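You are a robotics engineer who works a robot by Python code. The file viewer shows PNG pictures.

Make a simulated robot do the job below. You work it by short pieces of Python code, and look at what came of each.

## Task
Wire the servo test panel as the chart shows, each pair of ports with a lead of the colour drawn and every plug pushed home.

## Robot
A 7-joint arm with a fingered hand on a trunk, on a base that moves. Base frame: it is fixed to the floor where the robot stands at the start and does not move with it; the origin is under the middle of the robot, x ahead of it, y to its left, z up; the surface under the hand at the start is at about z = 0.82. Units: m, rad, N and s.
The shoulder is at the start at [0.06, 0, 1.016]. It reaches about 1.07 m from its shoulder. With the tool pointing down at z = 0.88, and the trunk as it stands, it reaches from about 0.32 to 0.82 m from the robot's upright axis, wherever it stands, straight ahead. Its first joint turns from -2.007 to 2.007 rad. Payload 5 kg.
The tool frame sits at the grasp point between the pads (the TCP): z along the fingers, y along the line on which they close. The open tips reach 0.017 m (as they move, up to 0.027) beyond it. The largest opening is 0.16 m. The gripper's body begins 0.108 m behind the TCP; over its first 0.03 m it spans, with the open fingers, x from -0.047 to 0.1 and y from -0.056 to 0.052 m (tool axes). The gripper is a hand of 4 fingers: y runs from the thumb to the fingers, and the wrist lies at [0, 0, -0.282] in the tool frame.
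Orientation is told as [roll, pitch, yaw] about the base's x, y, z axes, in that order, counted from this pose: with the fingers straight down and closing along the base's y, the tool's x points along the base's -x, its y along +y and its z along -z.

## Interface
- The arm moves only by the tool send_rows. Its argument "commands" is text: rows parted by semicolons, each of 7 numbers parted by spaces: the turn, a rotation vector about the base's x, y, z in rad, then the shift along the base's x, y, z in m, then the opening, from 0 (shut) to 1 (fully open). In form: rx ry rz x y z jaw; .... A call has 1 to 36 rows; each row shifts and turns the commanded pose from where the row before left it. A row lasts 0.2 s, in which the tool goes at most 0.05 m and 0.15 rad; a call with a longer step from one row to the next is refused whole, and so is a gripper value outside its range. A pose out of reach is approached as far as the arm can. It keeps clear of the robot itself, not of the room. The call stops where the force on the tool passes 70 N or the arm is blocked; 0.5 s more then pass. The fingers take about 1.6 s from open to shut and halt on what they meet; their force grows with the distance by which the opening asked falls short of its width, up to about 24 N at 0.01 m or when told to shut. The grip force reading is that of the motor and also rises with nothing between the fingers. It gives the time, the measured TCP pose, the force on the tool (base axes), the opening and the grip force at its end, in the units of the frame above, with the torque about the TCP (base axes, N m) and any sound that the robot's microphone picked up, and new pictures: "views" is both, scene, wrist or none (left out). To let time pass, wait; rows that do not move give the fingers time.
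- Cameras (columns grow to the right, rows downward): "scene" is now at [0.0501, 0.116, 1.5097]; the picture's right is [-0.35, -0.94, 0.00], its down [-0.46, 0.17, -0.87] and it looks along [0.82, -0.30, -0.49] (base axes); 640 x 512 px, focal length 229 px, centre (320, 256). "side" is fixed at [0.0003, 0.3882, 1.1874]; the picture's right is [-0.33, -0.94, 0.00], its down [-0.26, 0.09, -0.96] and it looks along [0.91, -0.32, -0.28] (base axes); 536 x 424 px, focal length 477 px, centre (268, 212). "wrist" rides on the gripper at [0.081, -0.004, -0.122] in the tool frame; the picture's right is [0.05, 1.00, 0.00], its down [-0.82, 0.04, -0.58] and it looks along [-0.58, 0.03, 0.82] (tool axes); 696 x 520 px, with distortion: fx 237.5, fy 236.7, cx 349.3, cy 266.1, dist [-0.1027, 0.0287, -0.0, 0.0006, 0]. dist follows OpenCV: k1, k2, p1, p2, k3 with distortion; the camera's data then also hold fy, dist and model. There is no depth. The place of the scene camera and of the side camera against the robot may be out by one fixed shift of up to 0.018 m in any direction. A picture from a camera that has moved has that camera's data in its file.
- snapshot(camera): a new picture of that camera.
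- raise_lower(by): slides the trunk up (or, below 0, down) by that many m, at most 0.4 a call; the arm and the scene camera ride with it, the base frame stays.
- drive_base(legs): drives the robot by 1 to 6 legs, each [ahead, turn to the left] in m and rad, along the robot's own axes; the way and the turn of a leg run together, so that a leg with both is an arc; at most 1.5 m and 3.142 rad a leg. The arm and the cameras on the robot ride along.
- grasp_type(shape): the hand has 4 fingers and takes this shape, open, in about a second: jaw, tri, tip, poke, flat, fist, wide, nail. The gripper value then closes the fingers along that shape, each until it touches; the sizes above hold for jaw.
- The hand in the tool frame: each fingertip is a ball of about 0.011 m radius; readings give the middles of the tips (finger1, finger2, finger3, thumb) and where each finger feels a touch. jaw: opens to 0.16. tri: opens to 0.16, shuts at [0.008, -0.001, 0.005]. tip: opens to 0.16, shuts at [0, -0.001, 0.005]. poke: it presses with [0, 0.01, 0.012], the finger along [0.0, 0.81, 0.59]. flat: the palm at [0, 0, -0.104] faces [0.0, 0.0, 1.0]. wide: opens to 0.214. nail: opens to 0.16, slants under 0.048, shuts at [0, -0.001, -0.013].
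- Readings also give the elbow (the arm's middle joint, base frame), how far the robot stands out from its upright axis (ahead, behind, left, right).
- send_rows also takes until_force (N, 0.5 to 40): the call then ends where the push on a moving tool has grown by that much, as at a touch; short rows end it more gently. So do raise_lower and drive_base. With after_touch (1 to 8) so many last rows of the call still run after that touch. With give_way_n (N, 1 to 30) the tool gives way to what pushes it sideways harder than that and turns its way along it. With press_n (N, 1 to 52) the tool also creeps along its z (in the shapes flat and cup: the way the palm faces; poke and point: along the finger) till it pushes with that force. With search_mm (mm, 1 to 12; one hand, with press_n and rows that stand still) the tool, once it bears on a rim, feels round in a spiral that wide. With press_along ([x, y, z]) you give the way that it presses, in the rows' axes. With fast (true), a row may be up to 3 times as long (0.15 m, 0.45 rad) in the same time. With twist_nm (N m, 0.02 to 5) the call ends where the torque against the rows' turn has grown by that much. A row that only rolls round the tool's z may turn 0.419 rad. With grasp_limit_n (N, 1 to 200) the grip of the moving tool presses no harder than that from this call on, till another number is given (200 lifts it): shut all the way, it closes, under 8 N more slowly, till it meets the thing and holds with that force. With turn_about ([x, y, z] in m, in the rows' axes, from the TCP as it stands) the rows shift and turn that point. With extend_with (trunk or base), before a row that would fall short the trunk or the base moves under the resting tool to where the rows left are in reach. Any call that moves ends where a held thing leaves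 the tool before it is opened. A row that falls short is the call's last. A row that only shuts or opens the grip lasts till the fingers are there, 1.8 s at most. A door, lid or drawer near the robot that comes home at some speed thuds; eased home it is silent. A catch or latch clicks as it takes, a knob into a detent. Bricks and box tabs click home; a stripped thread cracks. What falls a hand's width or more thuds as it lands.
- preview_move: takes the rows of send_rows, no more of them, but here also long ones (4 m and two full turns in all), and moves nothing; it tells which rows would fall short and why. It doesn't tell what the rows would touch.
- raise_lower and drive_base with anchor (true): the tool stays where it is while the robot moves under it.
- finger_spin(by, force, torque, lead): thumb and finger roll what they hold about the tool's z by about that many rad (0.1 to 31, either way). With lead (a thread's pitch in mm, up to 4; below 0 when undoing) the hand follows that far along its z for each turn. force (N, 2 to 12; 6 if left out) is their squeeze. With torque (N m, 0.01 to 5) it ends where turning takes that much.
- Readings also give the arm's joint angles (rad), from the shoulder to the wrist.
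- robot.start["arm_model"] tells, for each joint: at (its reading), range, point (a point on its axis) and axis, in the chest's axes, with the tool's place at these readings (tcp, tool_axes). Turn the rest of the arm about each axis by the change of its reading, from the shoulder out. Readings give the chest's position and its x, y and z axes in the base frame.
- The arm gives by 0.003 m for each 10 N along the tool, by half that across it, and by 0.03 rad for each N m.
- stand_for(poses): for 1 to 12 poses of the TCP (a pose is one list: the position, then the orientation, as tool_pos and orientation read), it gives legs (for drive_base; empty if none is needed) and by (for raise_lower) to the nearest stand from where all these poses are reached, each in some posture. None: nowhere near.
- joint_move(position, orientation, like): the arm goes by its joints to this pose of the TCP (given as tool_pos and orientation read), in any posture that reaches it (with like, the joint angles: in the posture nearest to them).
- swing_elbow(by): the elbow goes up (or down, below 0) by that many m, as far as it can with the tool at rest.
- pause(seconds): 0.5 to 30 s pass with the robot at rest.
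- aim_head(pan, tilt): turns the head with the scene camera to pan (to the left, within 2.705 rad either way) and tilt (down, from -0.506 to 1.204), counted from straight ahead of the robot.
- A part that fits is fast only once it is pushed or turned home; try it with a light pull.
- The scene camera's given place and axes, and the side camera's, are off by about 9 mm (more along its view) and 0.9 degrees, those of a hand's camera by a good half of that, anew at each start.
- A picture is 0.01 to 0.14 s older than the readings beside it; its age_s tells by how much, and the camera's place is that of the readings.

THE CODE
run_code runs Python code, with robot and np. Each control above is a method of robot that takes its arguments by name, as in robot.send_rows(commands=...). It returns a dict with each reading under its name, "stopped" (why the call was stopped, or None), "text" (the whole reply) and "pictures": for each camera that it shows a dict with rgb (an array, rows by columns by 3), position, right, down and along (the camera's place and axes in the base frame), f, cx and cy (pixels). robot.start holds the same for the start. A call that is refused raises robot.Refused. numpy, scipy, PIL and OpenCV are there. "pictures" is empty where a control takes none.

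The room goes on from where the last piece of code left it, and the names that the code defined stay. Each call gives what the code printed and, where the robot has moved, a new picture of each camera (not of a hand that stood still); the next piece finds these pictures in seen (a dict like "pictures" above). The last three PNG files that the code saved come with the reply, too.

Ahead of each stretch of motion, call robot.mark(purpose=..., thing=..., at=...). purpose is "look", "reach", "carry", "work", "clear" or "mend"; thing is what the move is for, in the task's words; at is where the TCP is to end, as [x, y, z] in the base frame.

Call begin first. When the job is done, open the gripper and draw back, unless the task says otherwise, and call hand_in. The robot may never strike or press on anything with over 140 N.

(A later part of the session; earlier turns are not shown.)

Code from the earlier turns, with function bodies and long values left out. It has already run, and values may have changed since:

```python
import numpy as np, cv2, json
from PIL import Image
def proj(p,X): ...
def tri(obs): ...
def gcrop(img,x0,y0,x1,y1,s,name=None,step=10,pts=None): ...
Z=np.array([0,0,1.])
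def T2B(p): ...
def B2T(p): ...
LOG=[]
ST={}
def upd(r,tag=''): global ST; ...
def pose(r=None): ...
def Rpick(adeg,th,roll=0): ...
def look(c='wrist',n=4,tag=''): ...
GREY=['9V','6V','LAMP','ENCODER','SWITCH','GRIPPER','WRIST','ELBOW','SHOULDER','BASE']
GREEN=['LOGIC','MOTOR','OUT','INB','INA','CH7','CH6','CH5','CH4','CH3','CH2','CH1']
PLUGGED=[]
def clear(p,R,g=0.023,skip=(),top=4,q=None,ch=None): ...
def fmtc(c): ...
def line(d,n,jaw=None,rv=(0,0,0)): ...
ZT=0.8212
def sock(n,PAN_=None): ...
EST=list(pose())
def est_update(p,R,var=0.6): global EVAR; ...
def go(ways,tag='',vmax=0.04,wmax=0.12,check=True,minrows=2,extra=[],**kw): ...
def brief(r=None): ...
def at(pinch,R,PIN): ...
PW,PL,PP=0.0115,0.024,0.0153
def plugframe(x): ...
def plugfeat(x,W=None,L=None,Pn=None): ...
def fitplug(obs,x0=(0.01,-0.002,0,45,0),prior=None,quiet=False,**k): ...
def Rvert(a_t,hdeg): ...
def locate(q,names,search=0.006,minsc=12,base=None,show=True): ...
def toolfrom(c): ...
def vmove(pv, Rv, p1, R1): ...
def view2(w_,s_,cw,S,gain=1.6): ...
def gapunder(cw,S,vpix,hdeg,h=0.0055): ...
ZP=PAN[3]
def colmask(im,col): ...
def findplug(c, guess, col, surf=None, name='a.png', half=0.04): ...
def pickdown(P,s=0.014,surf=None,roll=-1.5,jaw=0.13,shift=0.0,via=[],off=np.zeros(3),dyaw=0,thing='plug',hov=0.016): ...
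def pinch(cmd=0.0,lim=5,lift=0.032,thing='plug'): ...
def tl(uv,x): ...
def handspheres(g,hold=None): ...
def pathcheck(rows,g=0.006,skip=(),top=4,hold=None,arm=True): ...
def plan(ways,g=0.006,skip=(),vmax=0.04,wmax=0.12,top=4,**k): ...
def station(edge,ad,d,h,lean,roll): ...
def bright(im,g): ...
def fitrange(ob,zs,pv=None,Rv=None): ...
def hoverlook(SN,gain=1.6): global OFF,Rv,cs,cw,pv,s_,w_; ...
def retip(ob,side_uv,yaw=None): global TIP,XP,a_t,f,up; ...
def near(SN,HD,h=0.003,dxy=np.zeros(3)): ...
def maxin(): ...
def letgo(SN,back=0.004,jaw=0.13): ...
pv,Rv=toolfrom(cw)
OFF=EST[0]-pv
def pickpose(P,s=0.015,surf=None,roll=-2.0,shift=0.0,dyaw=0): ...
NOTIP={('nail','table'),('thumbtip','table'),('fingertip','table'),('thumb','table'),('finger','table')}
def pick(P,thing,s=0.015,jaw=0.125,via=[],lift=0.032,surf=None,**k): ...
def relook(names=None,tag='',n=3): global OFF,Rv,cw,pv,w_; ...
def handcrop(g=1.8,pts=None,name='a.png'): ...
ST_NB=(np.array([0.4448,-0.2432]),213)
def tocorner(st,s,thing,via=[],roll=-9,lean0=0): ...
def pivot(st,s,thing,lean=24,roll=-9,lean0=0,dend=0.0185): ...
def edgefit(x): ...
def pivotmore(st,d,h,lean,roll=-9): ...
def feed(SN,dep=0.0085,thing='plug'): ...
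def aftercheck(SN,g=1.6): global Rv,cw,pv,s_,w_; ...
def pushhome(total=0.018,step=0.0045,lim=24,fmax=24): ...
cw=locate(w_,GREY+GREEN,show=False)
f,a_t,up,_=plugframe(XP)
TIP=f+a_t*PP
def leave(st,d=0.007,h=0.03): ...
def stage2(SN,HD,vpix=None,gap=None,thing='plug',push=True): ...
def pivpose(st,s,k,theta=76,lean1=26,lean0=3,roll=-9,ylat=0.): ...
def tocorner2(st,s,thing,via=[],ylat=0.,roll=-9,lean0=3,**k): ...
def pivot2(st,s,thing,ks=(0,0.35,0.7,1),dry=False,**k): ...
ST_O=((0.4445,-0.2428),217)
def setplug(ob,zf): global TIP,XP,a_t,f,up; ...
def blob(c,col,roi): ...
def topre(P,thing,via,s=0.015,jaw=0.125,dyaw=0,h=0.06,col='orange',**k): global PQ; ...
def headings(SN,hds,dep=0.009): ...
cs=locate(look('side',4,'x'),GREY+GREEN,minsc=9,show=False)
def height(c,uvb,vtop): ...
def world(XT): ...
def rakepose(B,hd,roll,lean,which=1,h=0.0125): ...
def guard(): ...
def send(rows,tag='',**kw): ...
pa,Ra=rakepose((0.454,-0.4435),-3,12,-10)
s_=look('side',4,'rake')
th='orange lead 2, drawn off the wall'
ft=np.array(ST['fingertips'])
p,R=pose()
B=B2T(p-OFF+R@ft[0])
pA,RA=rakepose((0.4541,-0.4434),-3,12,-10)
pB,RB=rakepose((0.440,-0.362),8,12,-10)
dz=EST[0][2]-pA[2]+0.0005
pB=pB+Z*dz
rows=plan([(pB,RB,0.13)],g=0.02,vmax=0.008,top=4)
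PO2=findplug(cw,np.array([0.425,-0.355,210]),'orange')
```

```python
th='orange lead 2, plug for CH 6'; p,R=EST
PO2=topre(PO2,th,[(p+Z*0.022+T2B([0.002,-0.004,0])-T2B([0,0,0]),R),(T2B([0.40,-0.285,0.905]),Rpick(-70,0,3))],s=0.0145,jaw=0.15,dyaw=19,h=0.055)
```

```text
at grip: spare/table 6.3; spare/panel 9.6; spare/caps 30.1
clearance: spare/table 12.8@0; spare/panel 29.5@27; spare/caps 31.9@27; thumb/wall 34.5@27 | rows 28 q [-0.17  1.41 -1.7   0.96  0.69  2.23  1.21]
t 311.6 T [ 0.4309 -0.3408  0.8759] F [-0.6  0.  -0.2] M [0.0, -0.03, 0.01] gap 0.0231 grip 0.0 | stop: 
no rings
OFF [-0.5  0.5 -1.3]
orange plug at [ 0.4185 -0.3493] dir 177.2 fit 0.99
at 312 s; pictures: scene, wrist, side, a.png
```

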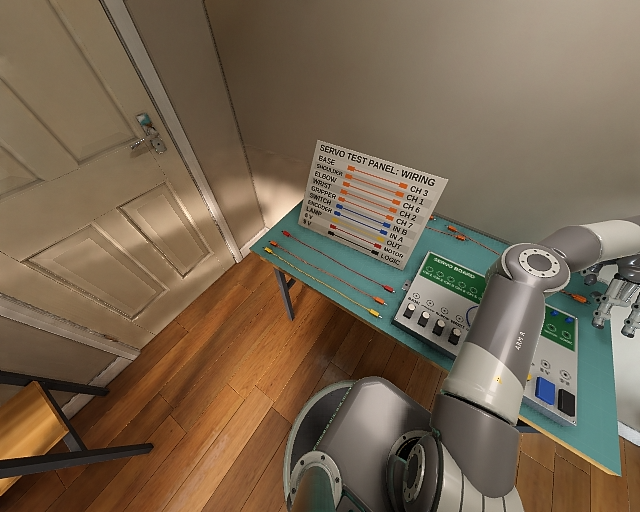

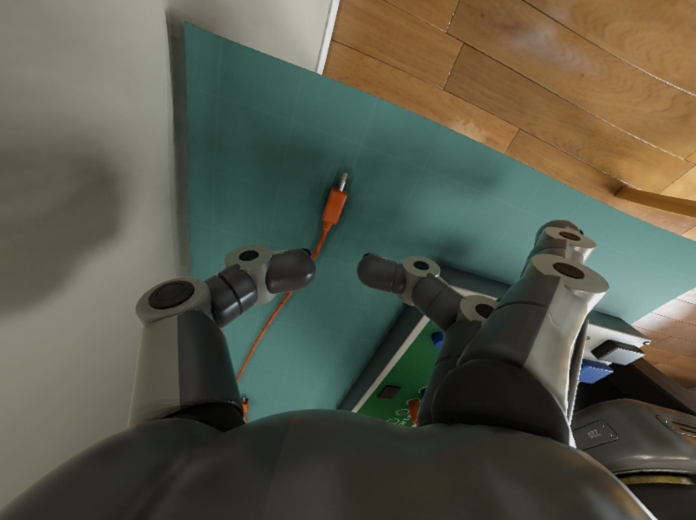

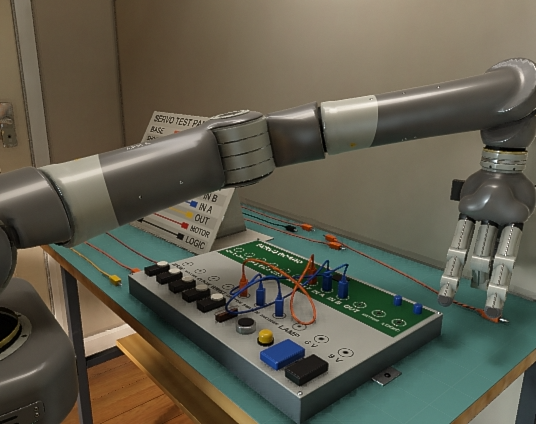

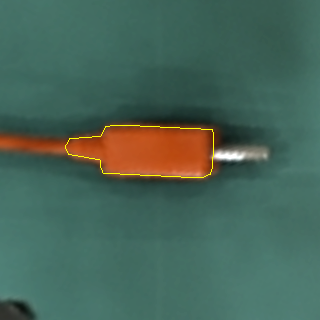

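```python
print(B2T(ST['elbow']),np.round(ST['joint angles'],2)); print(robot.start['arm_model']['range'])
print(fmtc([c for c in clear(*EST,0.023,top=60,q=np.array(ST['joint angles'])) if c[1] in('forearm','upperarm')][:5]))
for tag,r in LOG[-22:]: print(r['time_s'],B2T(r['elbow']).round(3),np.round(r['joint angles'],2))
```

```text
[ 0.7    -0.069   1.0801] [-0.17  1.41 -1.7   0.96  0.69  2.23  1.2 ]
[[-1.95477, 1.95477], [-0.31416, 2.70526], [-2.56563, 2.56563], [0.03491, 2.56563], [-2.86234, 2.86234], [-2.86234, 2.86234], [-3.00197, 3.00197]]
upperarm/chest 41.4; forearm/wall 65.9; upperarm/plug GRIPPER 107.8; upperarm/parts 112.2; forearm/plug GRIPPER 113.3
262.7 [0.673 0.005 1.326] [-0.05  0.58 -0.55  1.67 -0.18  1.18  1.67]
265.1 [0.739 0.03  1.336] [-0.39  0.52 -0.76  2.   -0.23  0.55  2.16]
274.7 [0.983 0.234 1.271] [-1.71  0.89 -2.07  2.56  0.56  1.28 -2.02]
276.6 [0.986 0.234 1.271] [-1.7   0.9  -2.05  2.56  0.57  1.28 -2.01]
278.7 [0.973 0.24  1.276] [-1.5   0.85 -1.84  2.38  0.62  1.25 -1.96]
279.5 [0.973 0.242 1.277] [-1.5   0.85 -1.82  2.4   0.66  1.23 -1.97]
281.0 [0.971 0.233 1.278] [-1.48  0.85 -1.8   2.4   0.68  1.21 -1.97]
282.0 [0.97  0.232 1.274] [-1.48  0.85 -1.79  2.41  0.7   1.2  -1.98]
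283.1 [0.972 0.232 1.274] [-1.48  0.85 -1.78  2.41  0.7   1.19 -1.98]
284.7 [0.94  0.203 1.296] [-1.34  0.77 -1.71  2.26  0.46  1.39 -1.93]
286.0 [0.942 0.204 1.293] [-1.34  0.77 -1.71  2.26  0.46  1.39 -1.93]
287.1 [0.942 0.202 1.293] [-1.34  0.77 -1.7   2.26  0.46  1.38 -1.93]
288.2 [0.943 0.199 1.293] [-1.33  0.79 -1.7   2.27  0.48  1.38 -1.95]
289.1 [0.945 0.195 1.292] [-1.33  0.79 -1.69  2.27  0.48  1.37 -1.95]
289.8 [0.945 0.195 1.292] [-1.33  0.79 -1.69  2.27  0.49  1.37 -1.95]
291.3 [0.941 0.196 1.291] [-1.33  0.79 -1.68  2.28  0.49  1.37 -1.95]
296.2 [0.664 0.006 1.249] [-0.02  0.83 -0.57  1.21 -0.06  1.36 -2.75]
300.1 [ 0.688 -0.046  1.162] [-0.12  1.12 -1.    0.9   0.01  1.86 -1.18]
301.1 [ 0.692 -0.049  1.157] [-0.13  1.15 -1.01  0.92  0.06  1.83 -1.18]
302.4 [ 0.692 -0.055  1.153] [-0.13  1.16 -1.01  0.92  0.07  1.8  -1.17]
305.5 [ 0.717 -0.027  1.209] [-0.22  1.   -1.01  1.31  0.13  1.48 -1.36]
311.6 [ 0.7   -0.069  1.08 ] [-0.17  1.41 -1.7   0.96  0.69  2.23  1.2 ]
at 312 s; pictures: none, as the robot has not moved
```

```python
robot.mark(purpose='reach',thing=th,at=list(EST[0]))
r=upd(robot.swing_elbow(by=0.17),'elbow'); brief(r); print(B2T(ST['elbow']),np.round(ST['joint angles'],2))
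EST[:]=list(pose()); EVAR=0.6; relook(tag='pre'); PO2=findplug(cw,PO2,'orange',name=None)
ok=pick(PO2,th,s=0.0145,jaw=0.15,lift=0.045,dyaw=19); print(ok)
w_=look('wrist',2,'pick'); handcrop(1.5)
```

```text
t 314.3 T [ 0.4306 -0.3414  0.8764] F [ 0.2  0.3 -0.5] M [0.0, 0.01, 0.01] gap 0.0231 grip 0.1 | stop: 
   out of reach, approached as far as the arm can row 1
[ 0.6135 -0.0014  1.2276] [ 0.17  0.91 -0.33  0.97 -0.22  1.59  1.9 ]
no rings
OFF [-0.4  0.1 -0.8]
orange plug at [ 0.4183 -0.3493] dir 177.4 fit 0.99
at grip: spare/table 6.3; spare/panel 11.2; thumb/wall 29.2
clearance: spare/table 12.3@1; spare/panel 13.6@1; thumb/wall 29.3@0; spare/caps 32.7@1 | rows 2 q [ 0.19  0.98 -0.31  0.95 -0.19  1.51  1.91]
t 316.8 T [ 0.4209 -0.3455  0.8199] F [-0.2 -0.6  1.3] M [-0.04, -0.02, 0.03] gap 0.0237 grip 0.1 | stop: stopped in row 5: the force on the tool changed by as much as was aske
   touch [None, None, None, [0.0007, -0.0249, -0.0006]]
over surface -1.3
t 320.1 T [ 0.4197 -0.3455  0.8626] F [-0.3 -0.3 -0.7] M [0.0, -0.01, 0.01] gap 0.0087 grip 5.1 | stop: 
   touch [None, [0.0019, 0.0042, -0.0116], None, [-0.0026, -0.008, -0.0139]]
True
at 320 s; pictures: scene, wrist, side, a.png
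```

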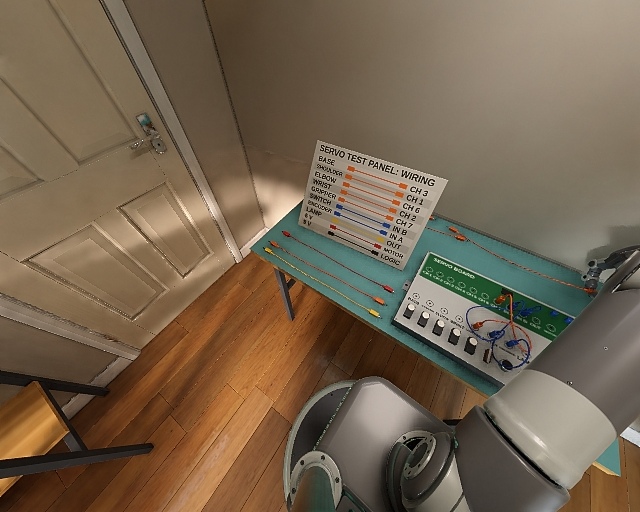

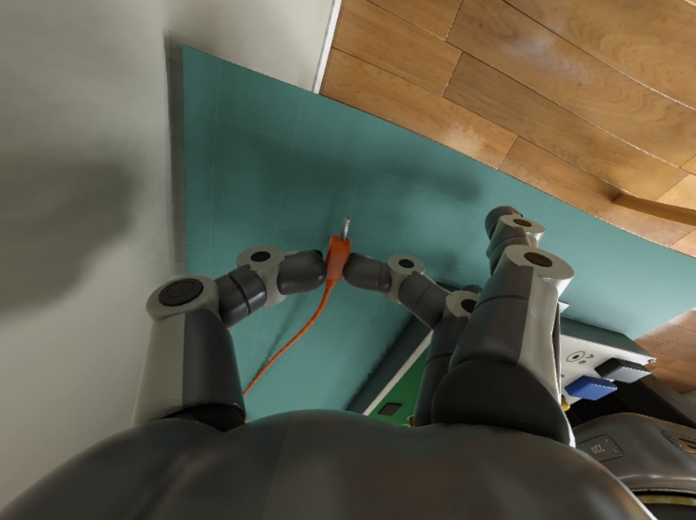

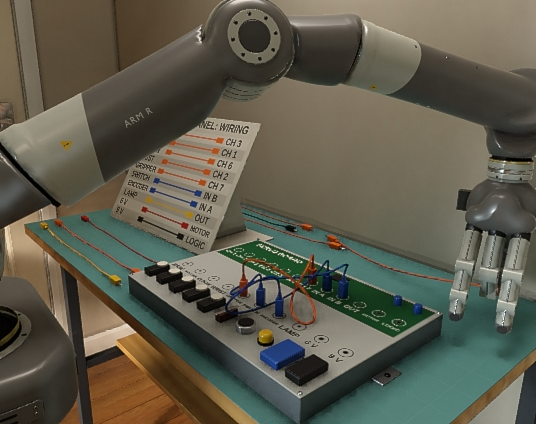

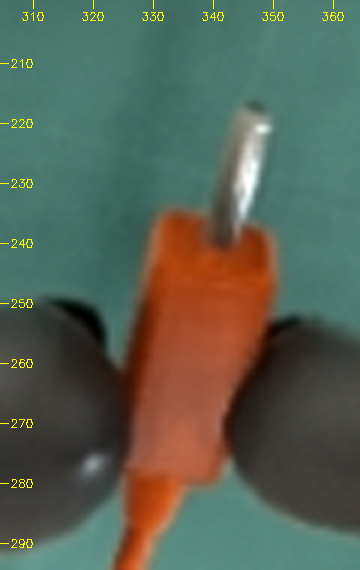

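```python
a=handcrop(1.5,name=None)
ok=tocorner2(ST_O,0.015,th,ylat=0.0025,via=[(EST[0]+Z*0.02+T2B([0,0.02,0])-T2B([0,0,0]),Rpick(205,0,-6),0.)])
b=gcrop(bright(w_['rgb'],1.6),305,200,365,295,6,None,10,proj(cw,[T2B([0.4448,-0.2432,ZP])]))
if ok: ok=pivot2(ST_O,0.015,th,theta=80,ylat=0.0025)
Image.fromarray(np.hstack([a,b,handcrop(1.6,name=None)])).save('a.png')
```

```text
clearance: nail/panel 8.7@6; thumbtip/panel 13.0@6; thumb/panel 16.0@6; spare/panel 19.3@0 | rows 7 q [ 0.09  0.68 -0.34  1.42 -0.31  1.3   1.69]
t 321.9 T [ 0.4307 -0.2502  0.8595] F [ 0.4  0.6 -0.5] M [-0.01, -0.01, -0.02] gap 0.0087 grip 5.3 | stop: 
   touch [None, [0.0017, 0.005, -0.0122], None, [-0.0029, -0.0082, -0.0144]]
OFF [-1.1  1.8 -0.2]
clearance: thumbtip/panel 1.5@9; thumb/panel 5.1@9; nail/panel 5.4@1 | rows 10 q [-0.19  0.58 -0.53  1.81 -0.36  0.63  2.18]
t 324.4 T [ 0.4266 -0.2481  0.8391] F [-2.6 -1.2 -0.4] M [0.01, -0.06, -0.01] gap 0.0041 grip 5.1 | stop: 
   touch [None, [0.002, 0.0041, -0.0084], None, [-0.0004, -0.0081, -0.0091]]
OFF [-0.7  0.9 -1.4]
visual - wanted [0.4 1.2 1.8]
at 324 s; pictures: scene, wrist, side, a.png
```

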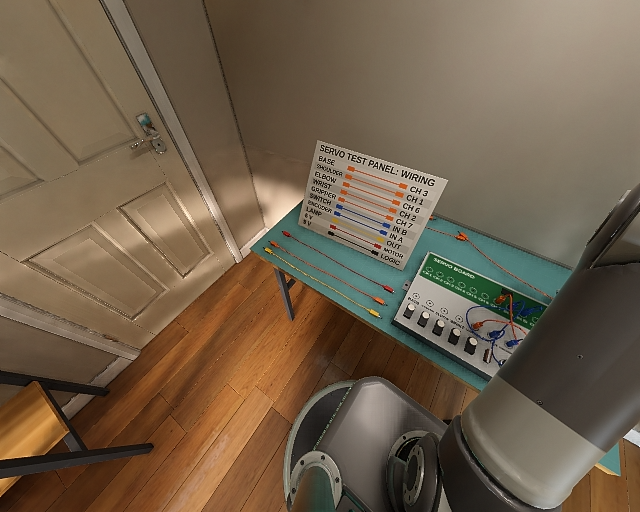

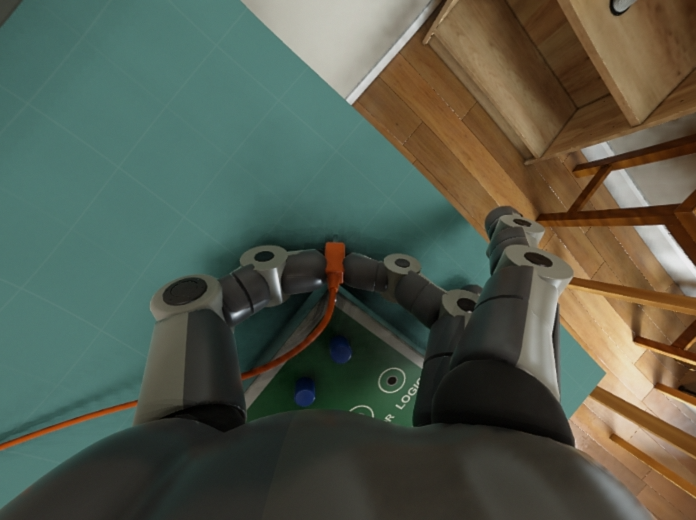

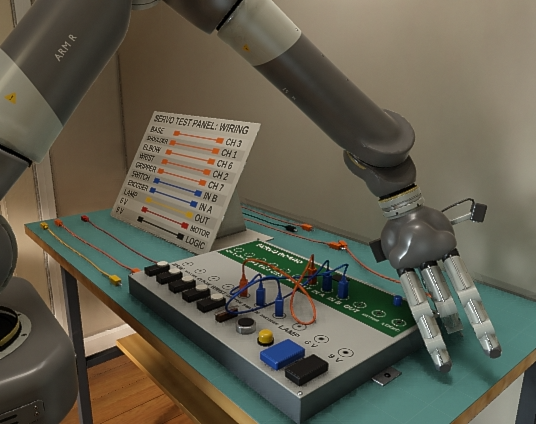

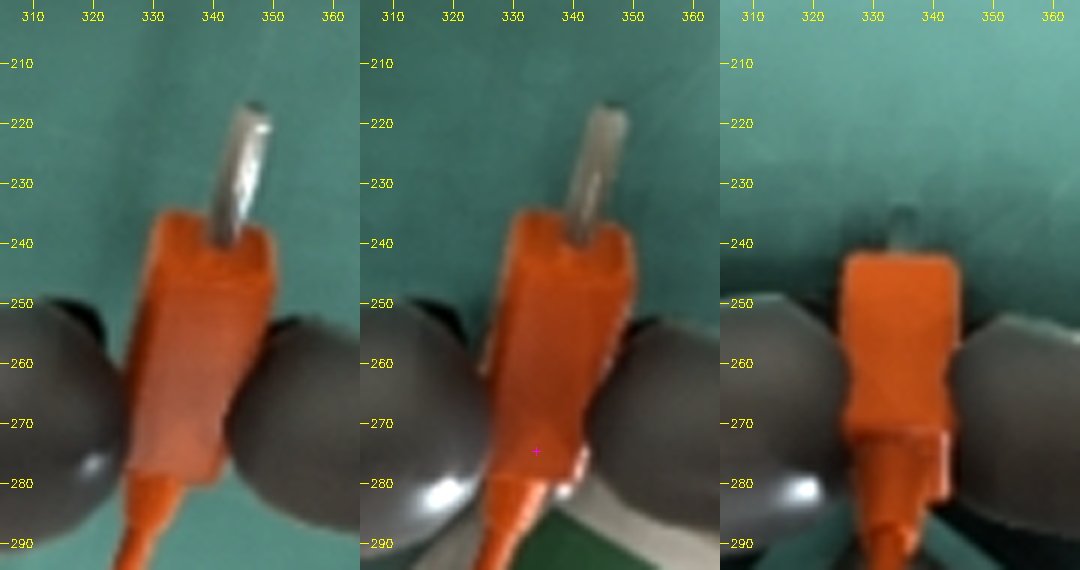

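```python
ob={'tip':(335.0,234.0),'ft':(334.7,241.8),'rt':(333.8,271.3)}; setplug(ob,0.0062)
SN='CH6'; HD=0; S=sock(SN); Ri=Rvert(a_t,HD); print(fmtc(clear(S-Z*PP-Ri@TIP,Ri,0.006,top=5)))
Rh=Rpick(0,-12,-16)
ways=leave(ST_O)+[(T2B([0.405,-0.30,1.02]),Rpick(-80,14,-4),0.),(T2B([0.392,-0.345,1.172]),Rh,0.)]
rows=plan(ways,vmax=0.03,wmax=0.12,top=4)
if rows is not None:
    robot.mark(purpose='carry',thing='orange lead 2',at=list(ways[-1][0])); send(rows); brief(); print(B2T(ST['elbow']))
```

```text
TIP [ 5.8 -2.5 21.2] axis [ 0.21 -0.03  0.98]
nail/panel 5.4; thumbtip/panel 8.0; thumb/panel 8.7; fingertip/panel 8.8; spare/panel 9.9
clearance: thumbtip/panel 6.9@0; thumb/panel 9.4@0; nail/panel 14.3@1; spare/table 14.8@0 | rows 25 q [ 0.39  0.63  0.1   0.71 -0.71  1.78 -0.9 ]
t 329.9 T [ 0.3901 -0.3445  1.1716] F [-0.1  0.5  0.4] M [0.02, 0.0, 0.03] gap 0.0039 grip 4.6 | stop: 
   touch [None, [0.0011, 0.0048, -0.0094], None, [0.0005, -0.0083, -0.0112]]
[0.5917 0.0789 1.3061]
at 330 s; pictures: scene, wrist, side
```

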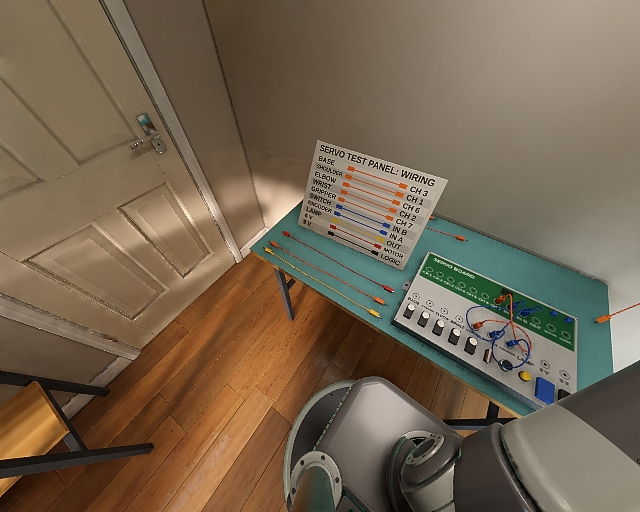

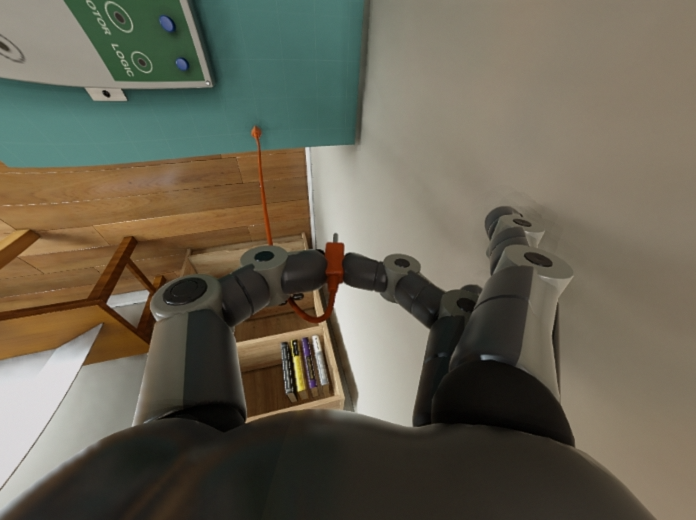

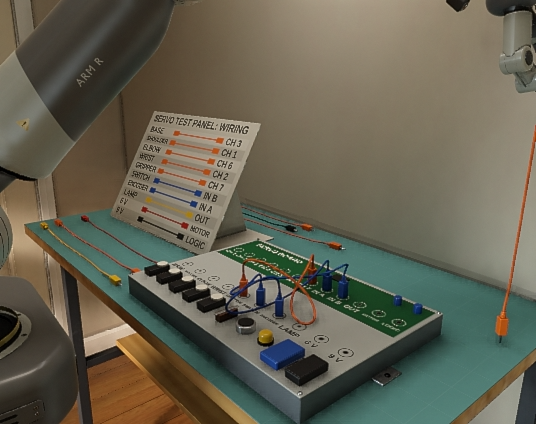

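```python
def hang(col='orange',rs=(430,270,536,380),rw=(180,40,420,220)):
    global s_,cs
    s_=look('side',1,'dangle'); cs=locate(s_,GREY+GREEN,minsc=9,show=False); relook(tag='dangle',n=1)
    A=blob(s_,col,rs); B=blob(w_,col,rw); out=[]
    for a in A:
        for b in B:
            X,e=tri([(cw,b),(cs,a)]); out.append((np.abs(e).sum(),B2T(X).round(3),a,b))
    out.sort(key=lambda t:t[0]); print(out[:2]); return out[0][1]
X=hang(); print('tip over table',X[2]-0.027-ZT)
```

```text
OFF [-1.6 -0.1  0.1]
[(np.float64(0.9), array([ 0.377, -0.295,  0.848]), array([503.8, 324. ]), array([260.1, 133. ])), (np.float64(6.7), array([ 0.338, -0.199,  0.942]), array([509.5, 292. ]), array([196., 191.]))]
tip over table -0.000200000000000089
at 331 s; pictures: none, as the robot has not moved
```

```python
ph=S+Z*0.016-Ri@TIP+OFF
ways=[(T2B([0.41,-0.30,1.13]),Rh,0.),(T2B([0.45,-0.24,1.085]),Rpick(0,-12,-10),0.),(T2B([0.56,-0.185,1.015]),Ri,0.),(ph+Z*0.07+T2B([-0.005,0,0])-T2B([0,0,0]),Ri,0.),(ph,Ri,0.)]
rows=plan(ways,vmax=0.025,top=4)
robot.mark(purpose='carry',thing=th,at=list(ph)); send(rows); brief(); hoverlook(SN)
```

```text
clearance: nail/plug CH7 16.8@20; thumbtip/plug CH7 20.8@20; fingertip/plug CH7 21.0@20; spare/wall 21.7@0 | rows 21 q [ 0.11  0.28  0.25  1.95 -0.65  1.09 -0.  ]
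t 335.5 T [ 0.6657 -0.1723  0.8958] F [0.6 0.3 0.3] M [-0.02, 0.01, 0.04] gap 0.0039 grip 4.7 | stop: 
   touch [None, [0.0004, 0.0046, -0.0086], None, [-0.0001, -0.0079, -0.0104]]
located wrist ['SWITCH', 'GRIPPER', 'WRIST', 'ELBOW', 'CH6', 'CH5', 'CH4', 'CH3'] shift [ 0.2 -0.5  0.3] rot [ 1.1 -1.3  1.9] rms 0.05
tip rel socket [-0.2  0.6 17.6] tilt [-0.  -0.1]
at 335 s; pictures: scene, wrist, side, a.png
```

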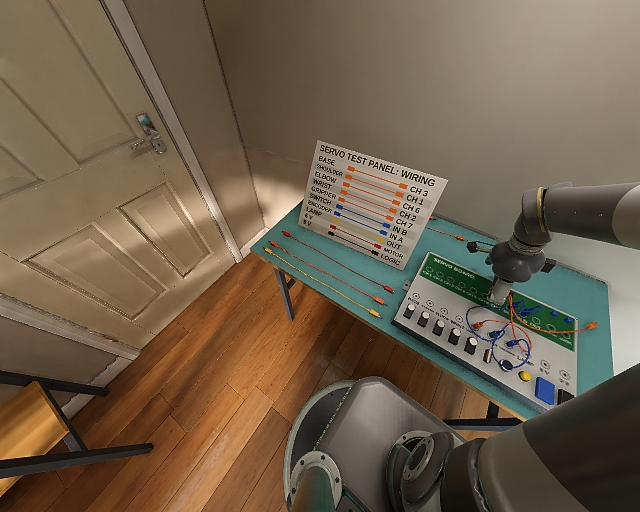

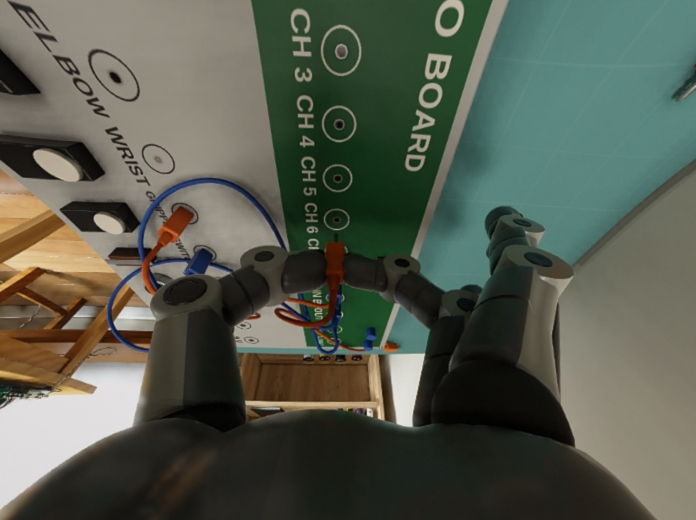

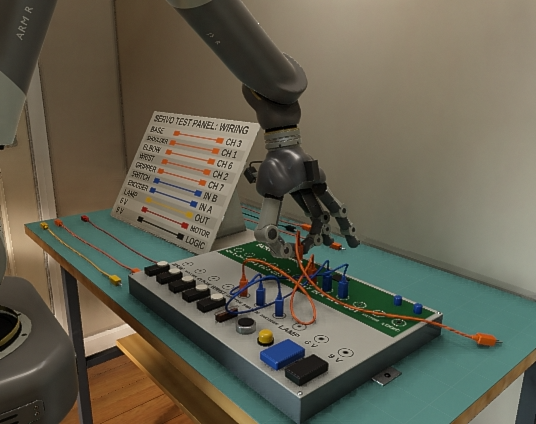

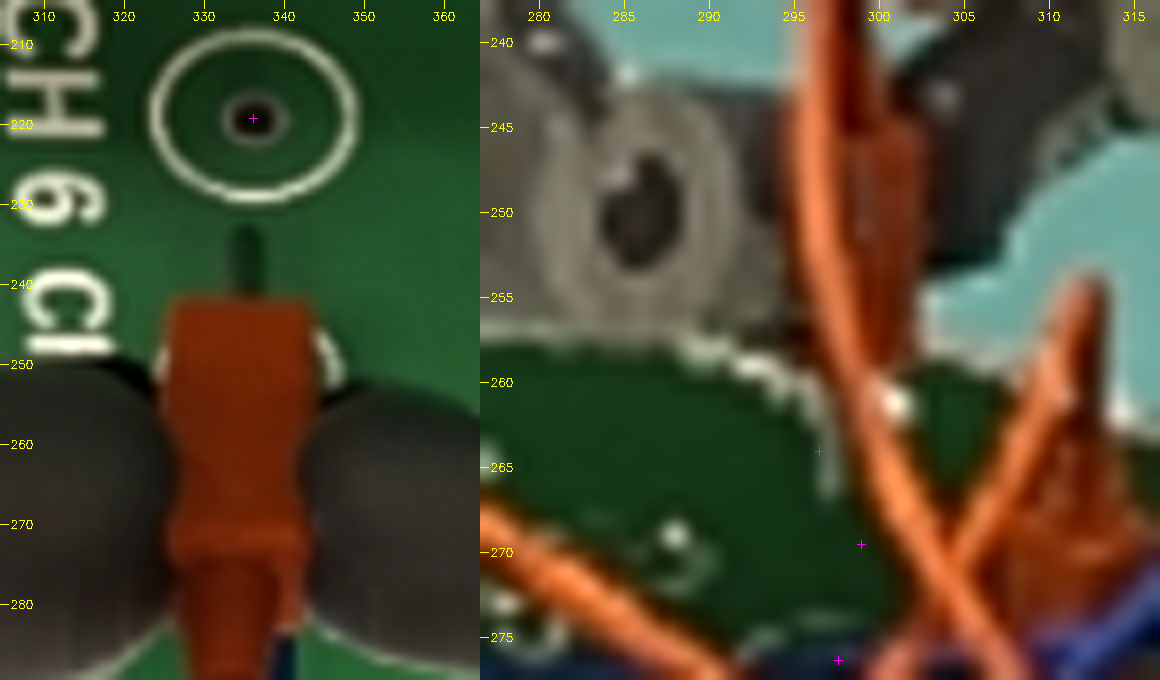

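```python
ob={'tip':(335.3,232.3),'ft':(334.7,242.0),'rt':(334.0,272.5)}
retip(ob,(297.6,267.0)); print(a_t)
near(SN,HD); hoverlook(SN); print(fmtc(clear(S-Z*PP-Rv@TIP,Rv,0.006,top=4)))
```

```text
tip in tool [ 6.9 -2.1 21.8] [array([0.3, 0.2]), array([-0.1,  0.1])]
front [ 2.6 -1.9  7.1] theta 74.3 yaw -1.9 tip [ 6.7 -2.4 21.8] pinch s 20.0 up 3.0 sd [0.2 0.1 0.1 0.7 0.4] res [-0.2 -1.1  0.3  1.8 -0.1 -0.8 -0.  -0.4]
[ 0.2705 -0.0338  0.9621]
t 336.9 T [ 0.6636 -0.1738  0.8818] F [-0.4 -0.2 -1. ] M [-0.02, -0.02, 0.0] gap 0.0039 grip 4.7 | stop: 
   touch [None, [0.0008, 0.0033, -0.0094], None, [-0.0003, -0.0078, -0.0099]]
located wrist ['SWITCH', 'GRIPPER', 'WRIST', 'ELBOW', 'INB', 'CH6', 'CH5', 'CH4', 'CH3'] shift [ 0.1 -0.3  0.1] rot [1.3 0.2 1. ] rms 0.05
tip rel socket [-1.1 -0.   2.3] tilt [-0.   0.1]
nail/panel 5.9; spare/panel 8.7; thumbtip/panel 8.8; thumb/panel 9.5
at 337 s; pictures: scene, wrist, side, a.png
```

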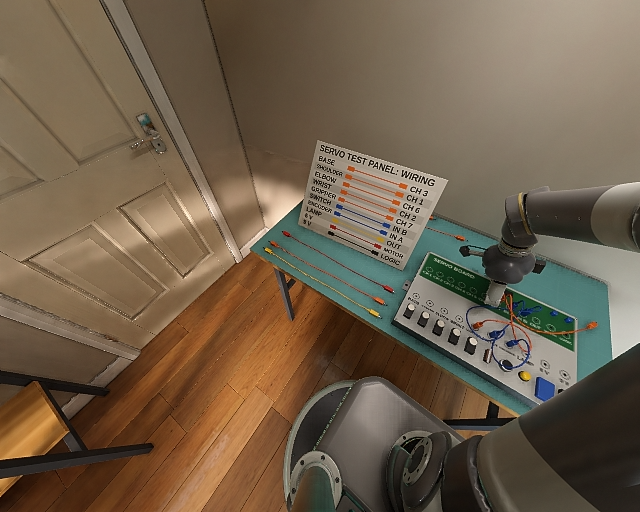

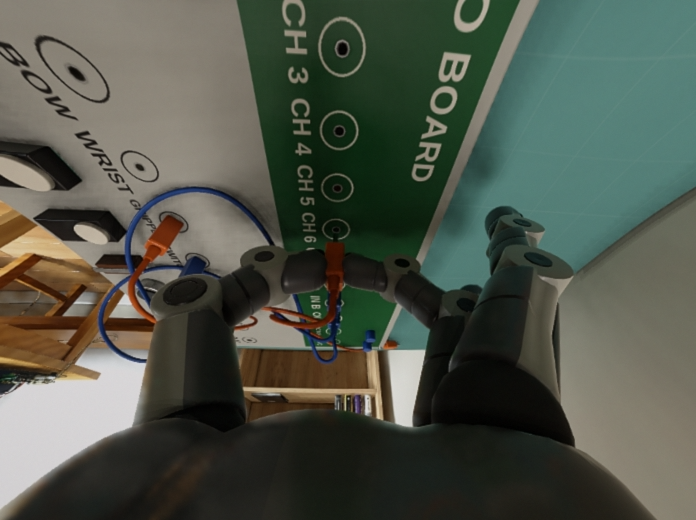

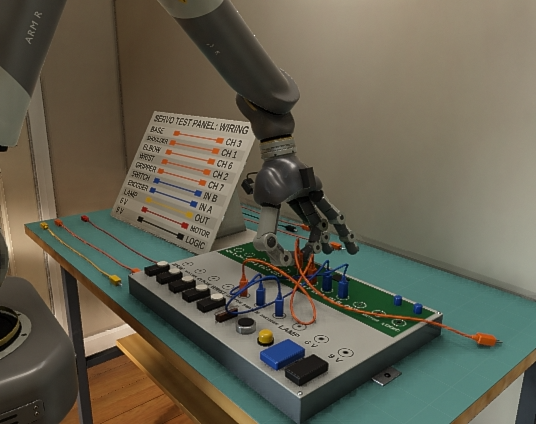

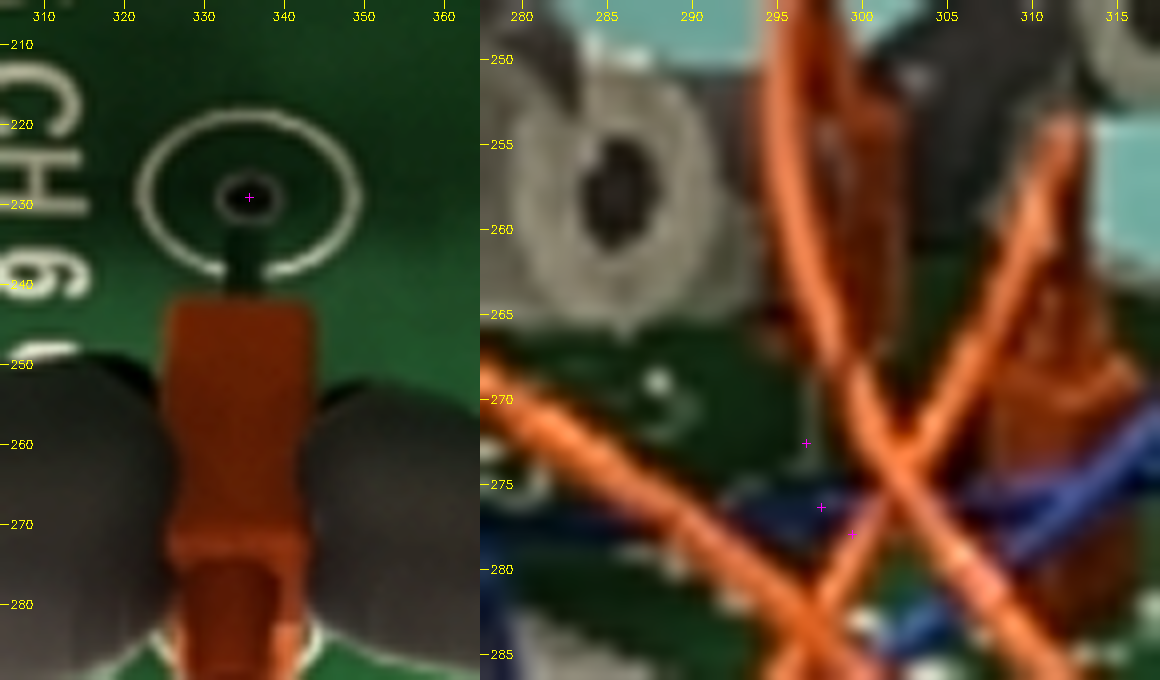

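```python
ok=feed(SN,dep=0.0085,thing='orange plug')
if ok: print(pushhome())
aftercheck(SN,2.0)
```

```text
t 338.3 T [ 0.6661 -0.1739  0.8742] F [-1.8  1.6  1.7] M [0.02, 0.0, 0.04] gap 0.0038 grip 8.3 | stop: 
   touch [None, [0.0001, 0.0051, -0.008], None, [0.001, -0.0081, -0.0055]]
t 339.4 T [ 0.6673 -0.1744  0.8722] F [-1.1  3.2  4.2] M [0.05, 0.05, 0.02] gap 0.0039 grip 8.3 | stop: 
   touch [None, [-0.0004, 0.0047, -0.0089], None, [0.0009, -0.0084, -0.0036]]
  F [-1.4  3.2  9.3] z 0.8696  
  F [-2.4  2.6 13.1] z 0.8667  
** tool is 5.8 mm from its aim
  F [-3.8  0.9 14.6] z 0.8630 snap 
True
tip rel socket [  0.1  -1.  -15.6]
at 342 s; pictures: scene, wrist, side, a.png
```

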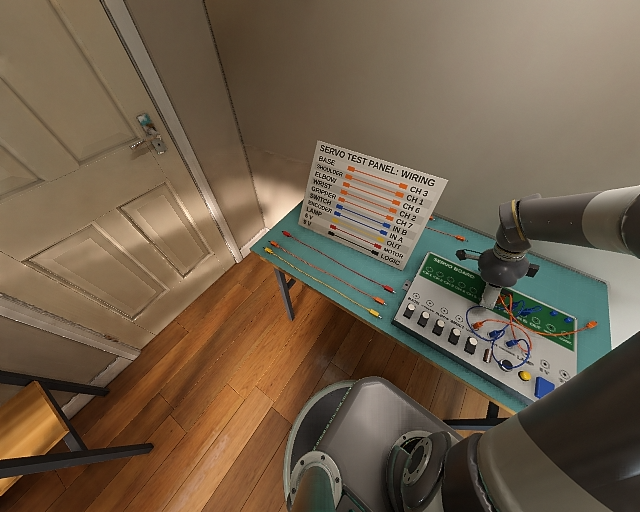

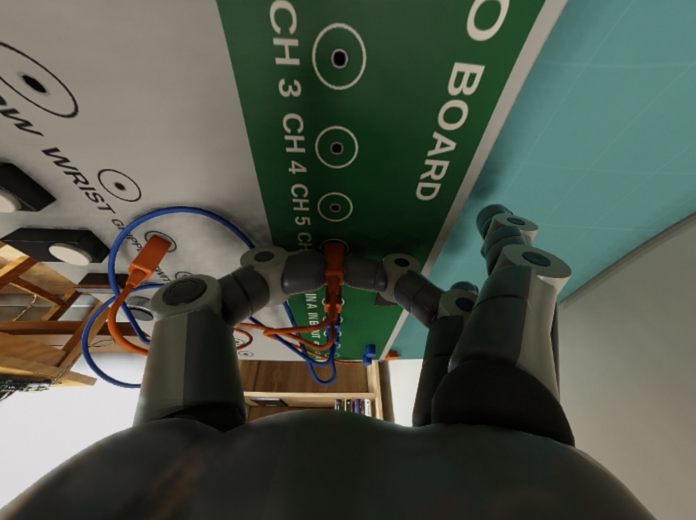

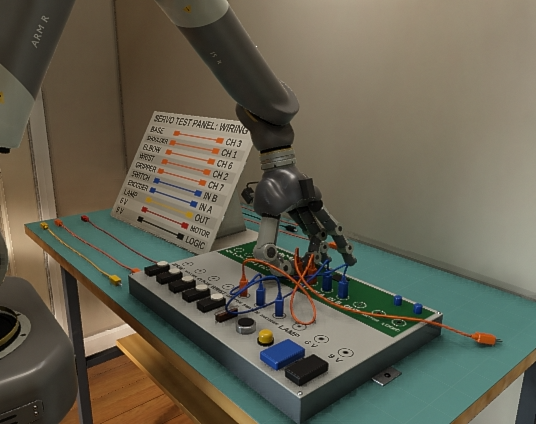

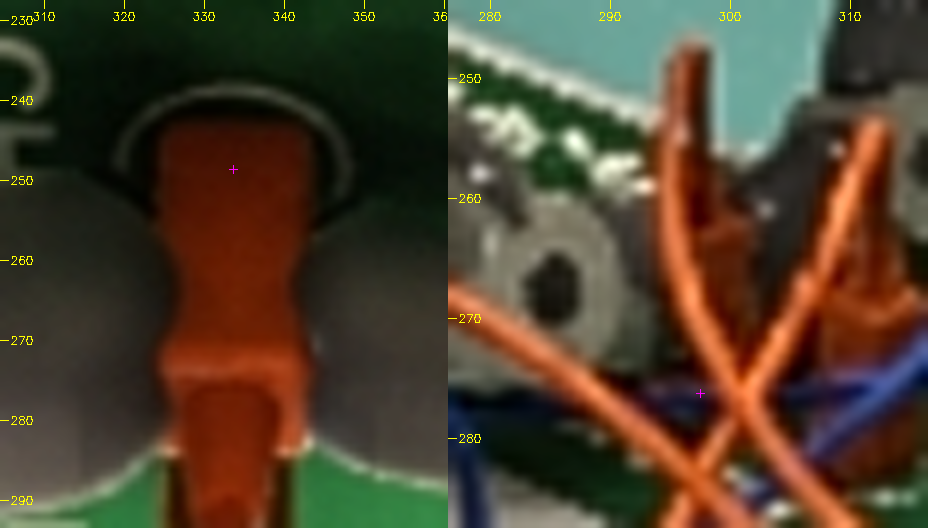

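```python
print('gap',gapunder(cw,S,242.3,HD)); PLUGGED.append('CH6')
cs=locate(s_,GREY+GREEN,minsc=9,show=False); P=findplug(cs,np.array([0.385,-0.27,225]),'orange',name='b.png')
letgo(SN); p,R=EST; th='orange lead 2, plug for ELBOW'
P=topre(P,th,[(p+Z*0.075,R),(T2B([0.53,-0.23,ZP+0.115]),Rpick(-65,0))])
```

```text
gap -0.3640685495014476
orange plug at [ 0.3914 -0.2743] dir 209.7 fit 0.94
at grip: spare/table 6.3; thumbtip/panel 48.4; thumb/panel 50.0
clearance: fingertip/plug CH6 2.2@0; thumbtip/plug CH6 3.7@0; nail/plug CH6 5.9@0; finger/plug CH6 7.7@0 | rows 27 q [ 0.25  0.71 -0.24  1.3  -0.26  1.39  1.68]
t 350.3 T [ 0.4043 -0.2652  0.8805] F [ 0.1  0.4 -0.2] M [0.0, 0.01, 0.0] gap 0.0208 grip 0.1 | stop: 
OFF [0.  1.3 0. ]
orange plug at [ 0.3973 -0.2732] dir 243.0 fit 1.00
at 350 s; pictures: scene, wrist, side, b.png, a.png
```

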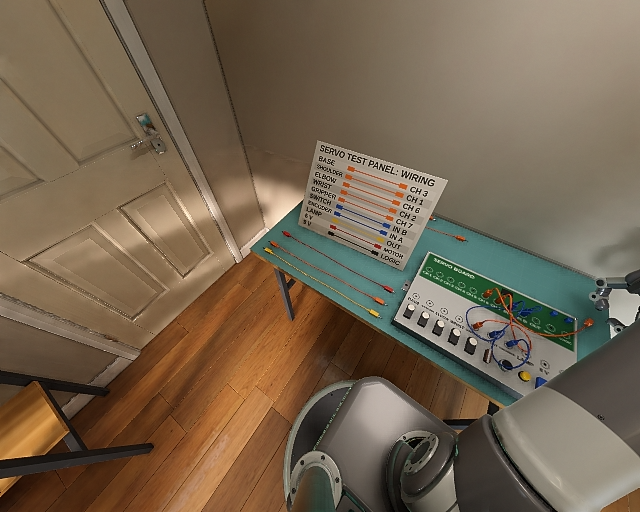

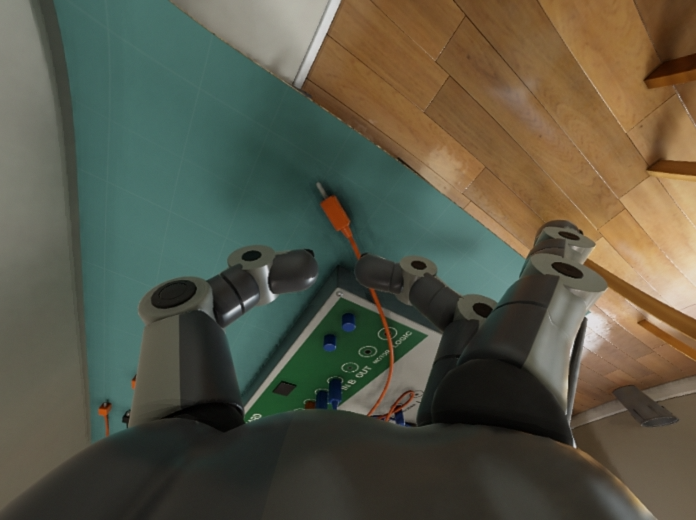

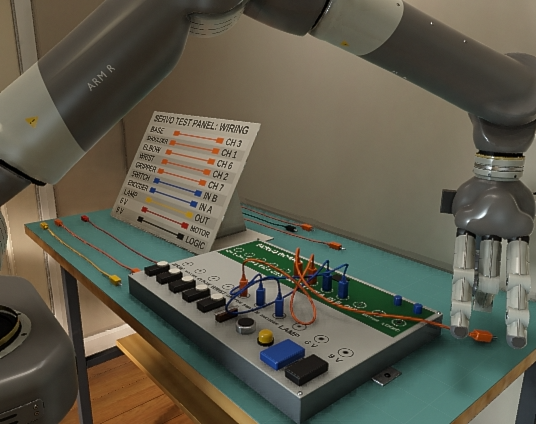

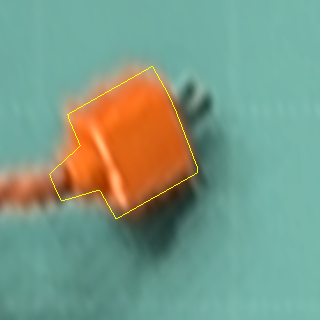

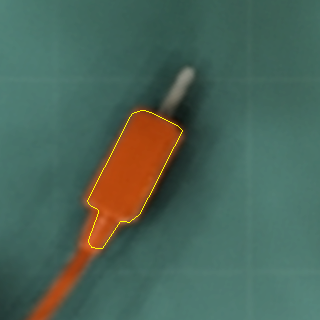

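```python
s_=look('side',5,'x'); cs=locate(s_,GREY+GREEN,minsc=9,show=False)
a=gcrop(bright(s_['rgb'],1.4),450,315,510,360,10,None,10); b=gcrop(bright(w_['rgb'],1.4),305,170,375,260,5,None,10)
Image.fromarray(np.hstack([a,b])).save('a.png')
for dy in (0,-10,-20):
    pg,Rg=pickpose(P,0.015,None,dyaw=dy); print(dy,fmtc(clear(pg,Rg,0.02,NOTIP,top=3)))
```

```text
0 spare/table 27.5; thumb/panel 29.0; thumbtip/panel 31.2
-10 spare/table 16.6; thumb/panel 34.5; thumbtip/panel 34.9
-20 spare/table 6.6; thumbtip/panel 38.7; thumb/panel 39.3
at 350 s; pictures: a.png
```

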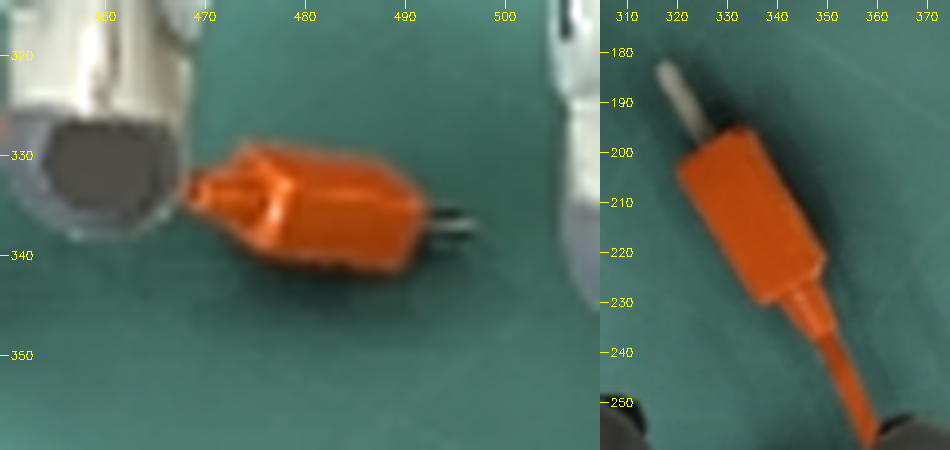

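```python
A,e1=tri([(cw,(317,182)),(cs,(497,337))]); B,e2=tri([(cw,(349.5,236)),(cs,(468.7,333.8))]); A=B2T(A);B=B2T(B); d=A-B
print(A,B,e1,e2,'len',np.linalg.norm(d),'head',np.degrees(np.arctan2(d[1],d[0]))%360,'pitch',np.degrees(np.arcsin(d[2]/np.linalg.norm(d))),'heights',(A[2]-ZT)*1e3,(B[2]-ZT)*1e3)
C=B+d/np.linalg.norm(d)*(0.0105+0.012); print('centre',C,(C[2]-ZT)*1e3)
```

```text
[ 0.3842 -0.2971  0.8236] [ 0.4059 -0.2544  0.8351] [array([ 0.1, -0.2]), array([-0.1, -0.1])] [array([-0. ,  0.1]), array([0., 0.])] len 0.04932086677572718 head 243.04515330731937 pitch -13.439116472806676 heights 2.428599679933585 13.891359709486073
centre [ 0.396  -0.2739  0.8299] 8.662090284078051
at 350 s; pictures: none, as the robot has not moved
```

```python
P=np.array([0.3965,-0.2735,243.])
ok=pick(P,th,s=0.015,lift=0.045,jaw=0.135,dyaw=-4); print(ok)
w_=look('wrist',2,'pick'); handcrop(1.5)
```

```text
at grip: spare/table 24.2; thumb/panel 32.2; thumbtip/panel 33.3
clearance: spare/table 28.3@7; thumb/panel 30.9@6; thumbtip/panel 32.3@6; nail/panel 38.3@5 | rows 8 q [ 0.33  0.76 -0.13  1.33 -0.28  1.24  1.26]
t 354.1 T [ 0.3954 -0.2686  0.8187] F [-0.8 -0.4  1.8] M [-0.02, -0.01, 0.01] gap 0.0209 grip 0.1 | stop: stopped in row 6: the force on the tool changed by as much as was aske
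   touch [None, None, None, [0.0003, -0.0228, -0.0019]]
over surface -2.5
t 356.8 T [ 0.394  -0.2677  0.8614] F [-0.4  0.4  0.7] M [-0.05, -0.01, 0.03] gap 0.008 grip 5.0 | stop: 
   touch [None, [0.0, 0.0055, -0.0116], None, [0.0006, -0.0065, -0.0141]]
True
at 357 s; pictures: scene, wrist, side, a.png
```

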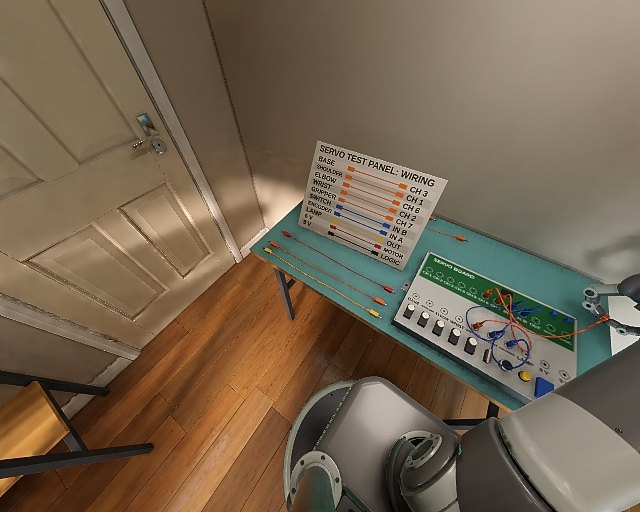

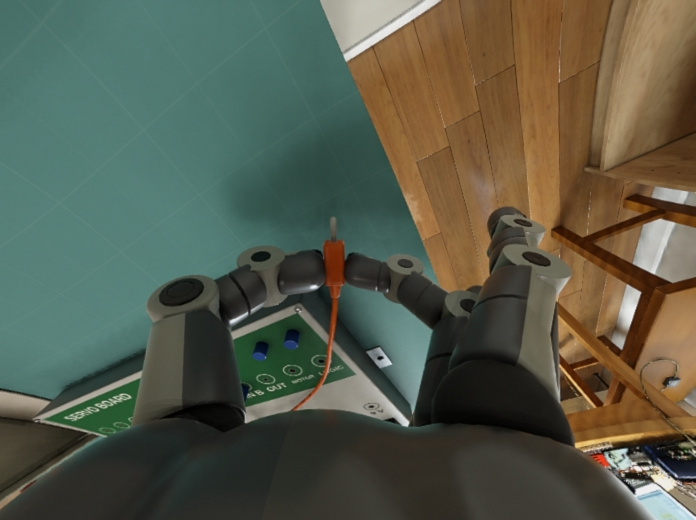

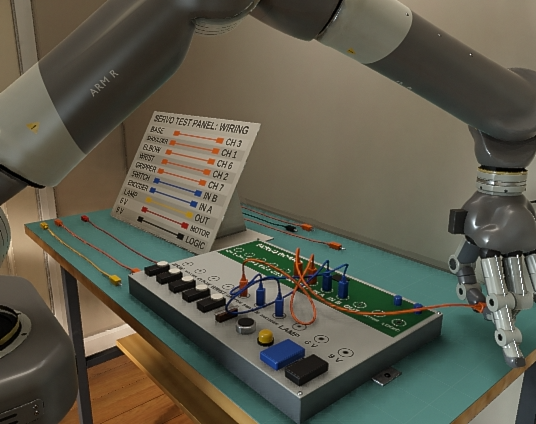

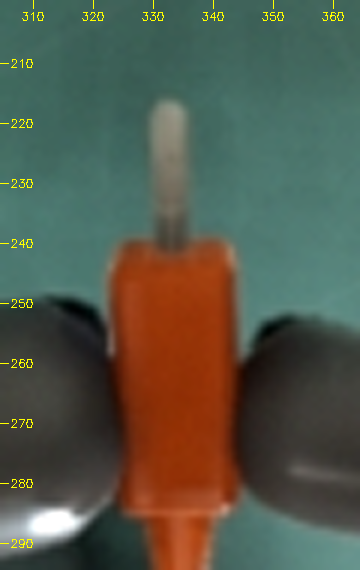

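```python
ok=tocorner2(ST_NB,0.0145,th)
b=gcrop(bright(w_['rgb'],1.6),305,200,365,295,6,None,10,proj(cw,[T2B([0.4448,-0.2432,ZP])]))
if ok: ok=pivot2(ST_NB,0.0145,th,theta=82)
Image.fromarray(np.hstack([b,handcrop(1.6,name=None)])).save('a.png')
```

```text
clearance: nail/panel 8.9@7; thumbtip/panel 13.8@7; thumb/panel 17.2@7; fingertip/panel 18.6@7 | rows 8 q [ 0.13  0.69 -0.28  1.4  -0.35  1.32  1.77]
t 359.0 T [ 0.4278 -0.25    0.8643] F [-0.1 -1.1  0.7] M [0.01, -0.01, -0.04] gap 0.008 grip 4.5 | stop: 
   touch [None, [0.0, 0.0052, -0.0116], None, [0.0, -0.0069, -0.0133]]
OFF [-0.4  0.9 -0.8]
clearance: thumbtip/panel 4.6@10; spare/table 6.1@10; nail/panel 7.0@2 | rows 11 q [-0.16  0.6  -0.48  1.77 -0.44  0.69  2.29]
t 361.7 T [ 0.4289 -0.2515  0.8381] F [ 0.5 -0.9  1. ] M [0.04, -0.02, 0.0] gap 0.0056 grip 5.1 | stop: 
   touch [None, [0.002, 0.0045, -0.0063], None, [0.001, -0.0074, -0.0106]]
OFF [-0.2  0.6 -1.4]
visual - wanted [0.3 0.  1.9]
at 362 s; pictures: scene, wrist, side, a.png
```

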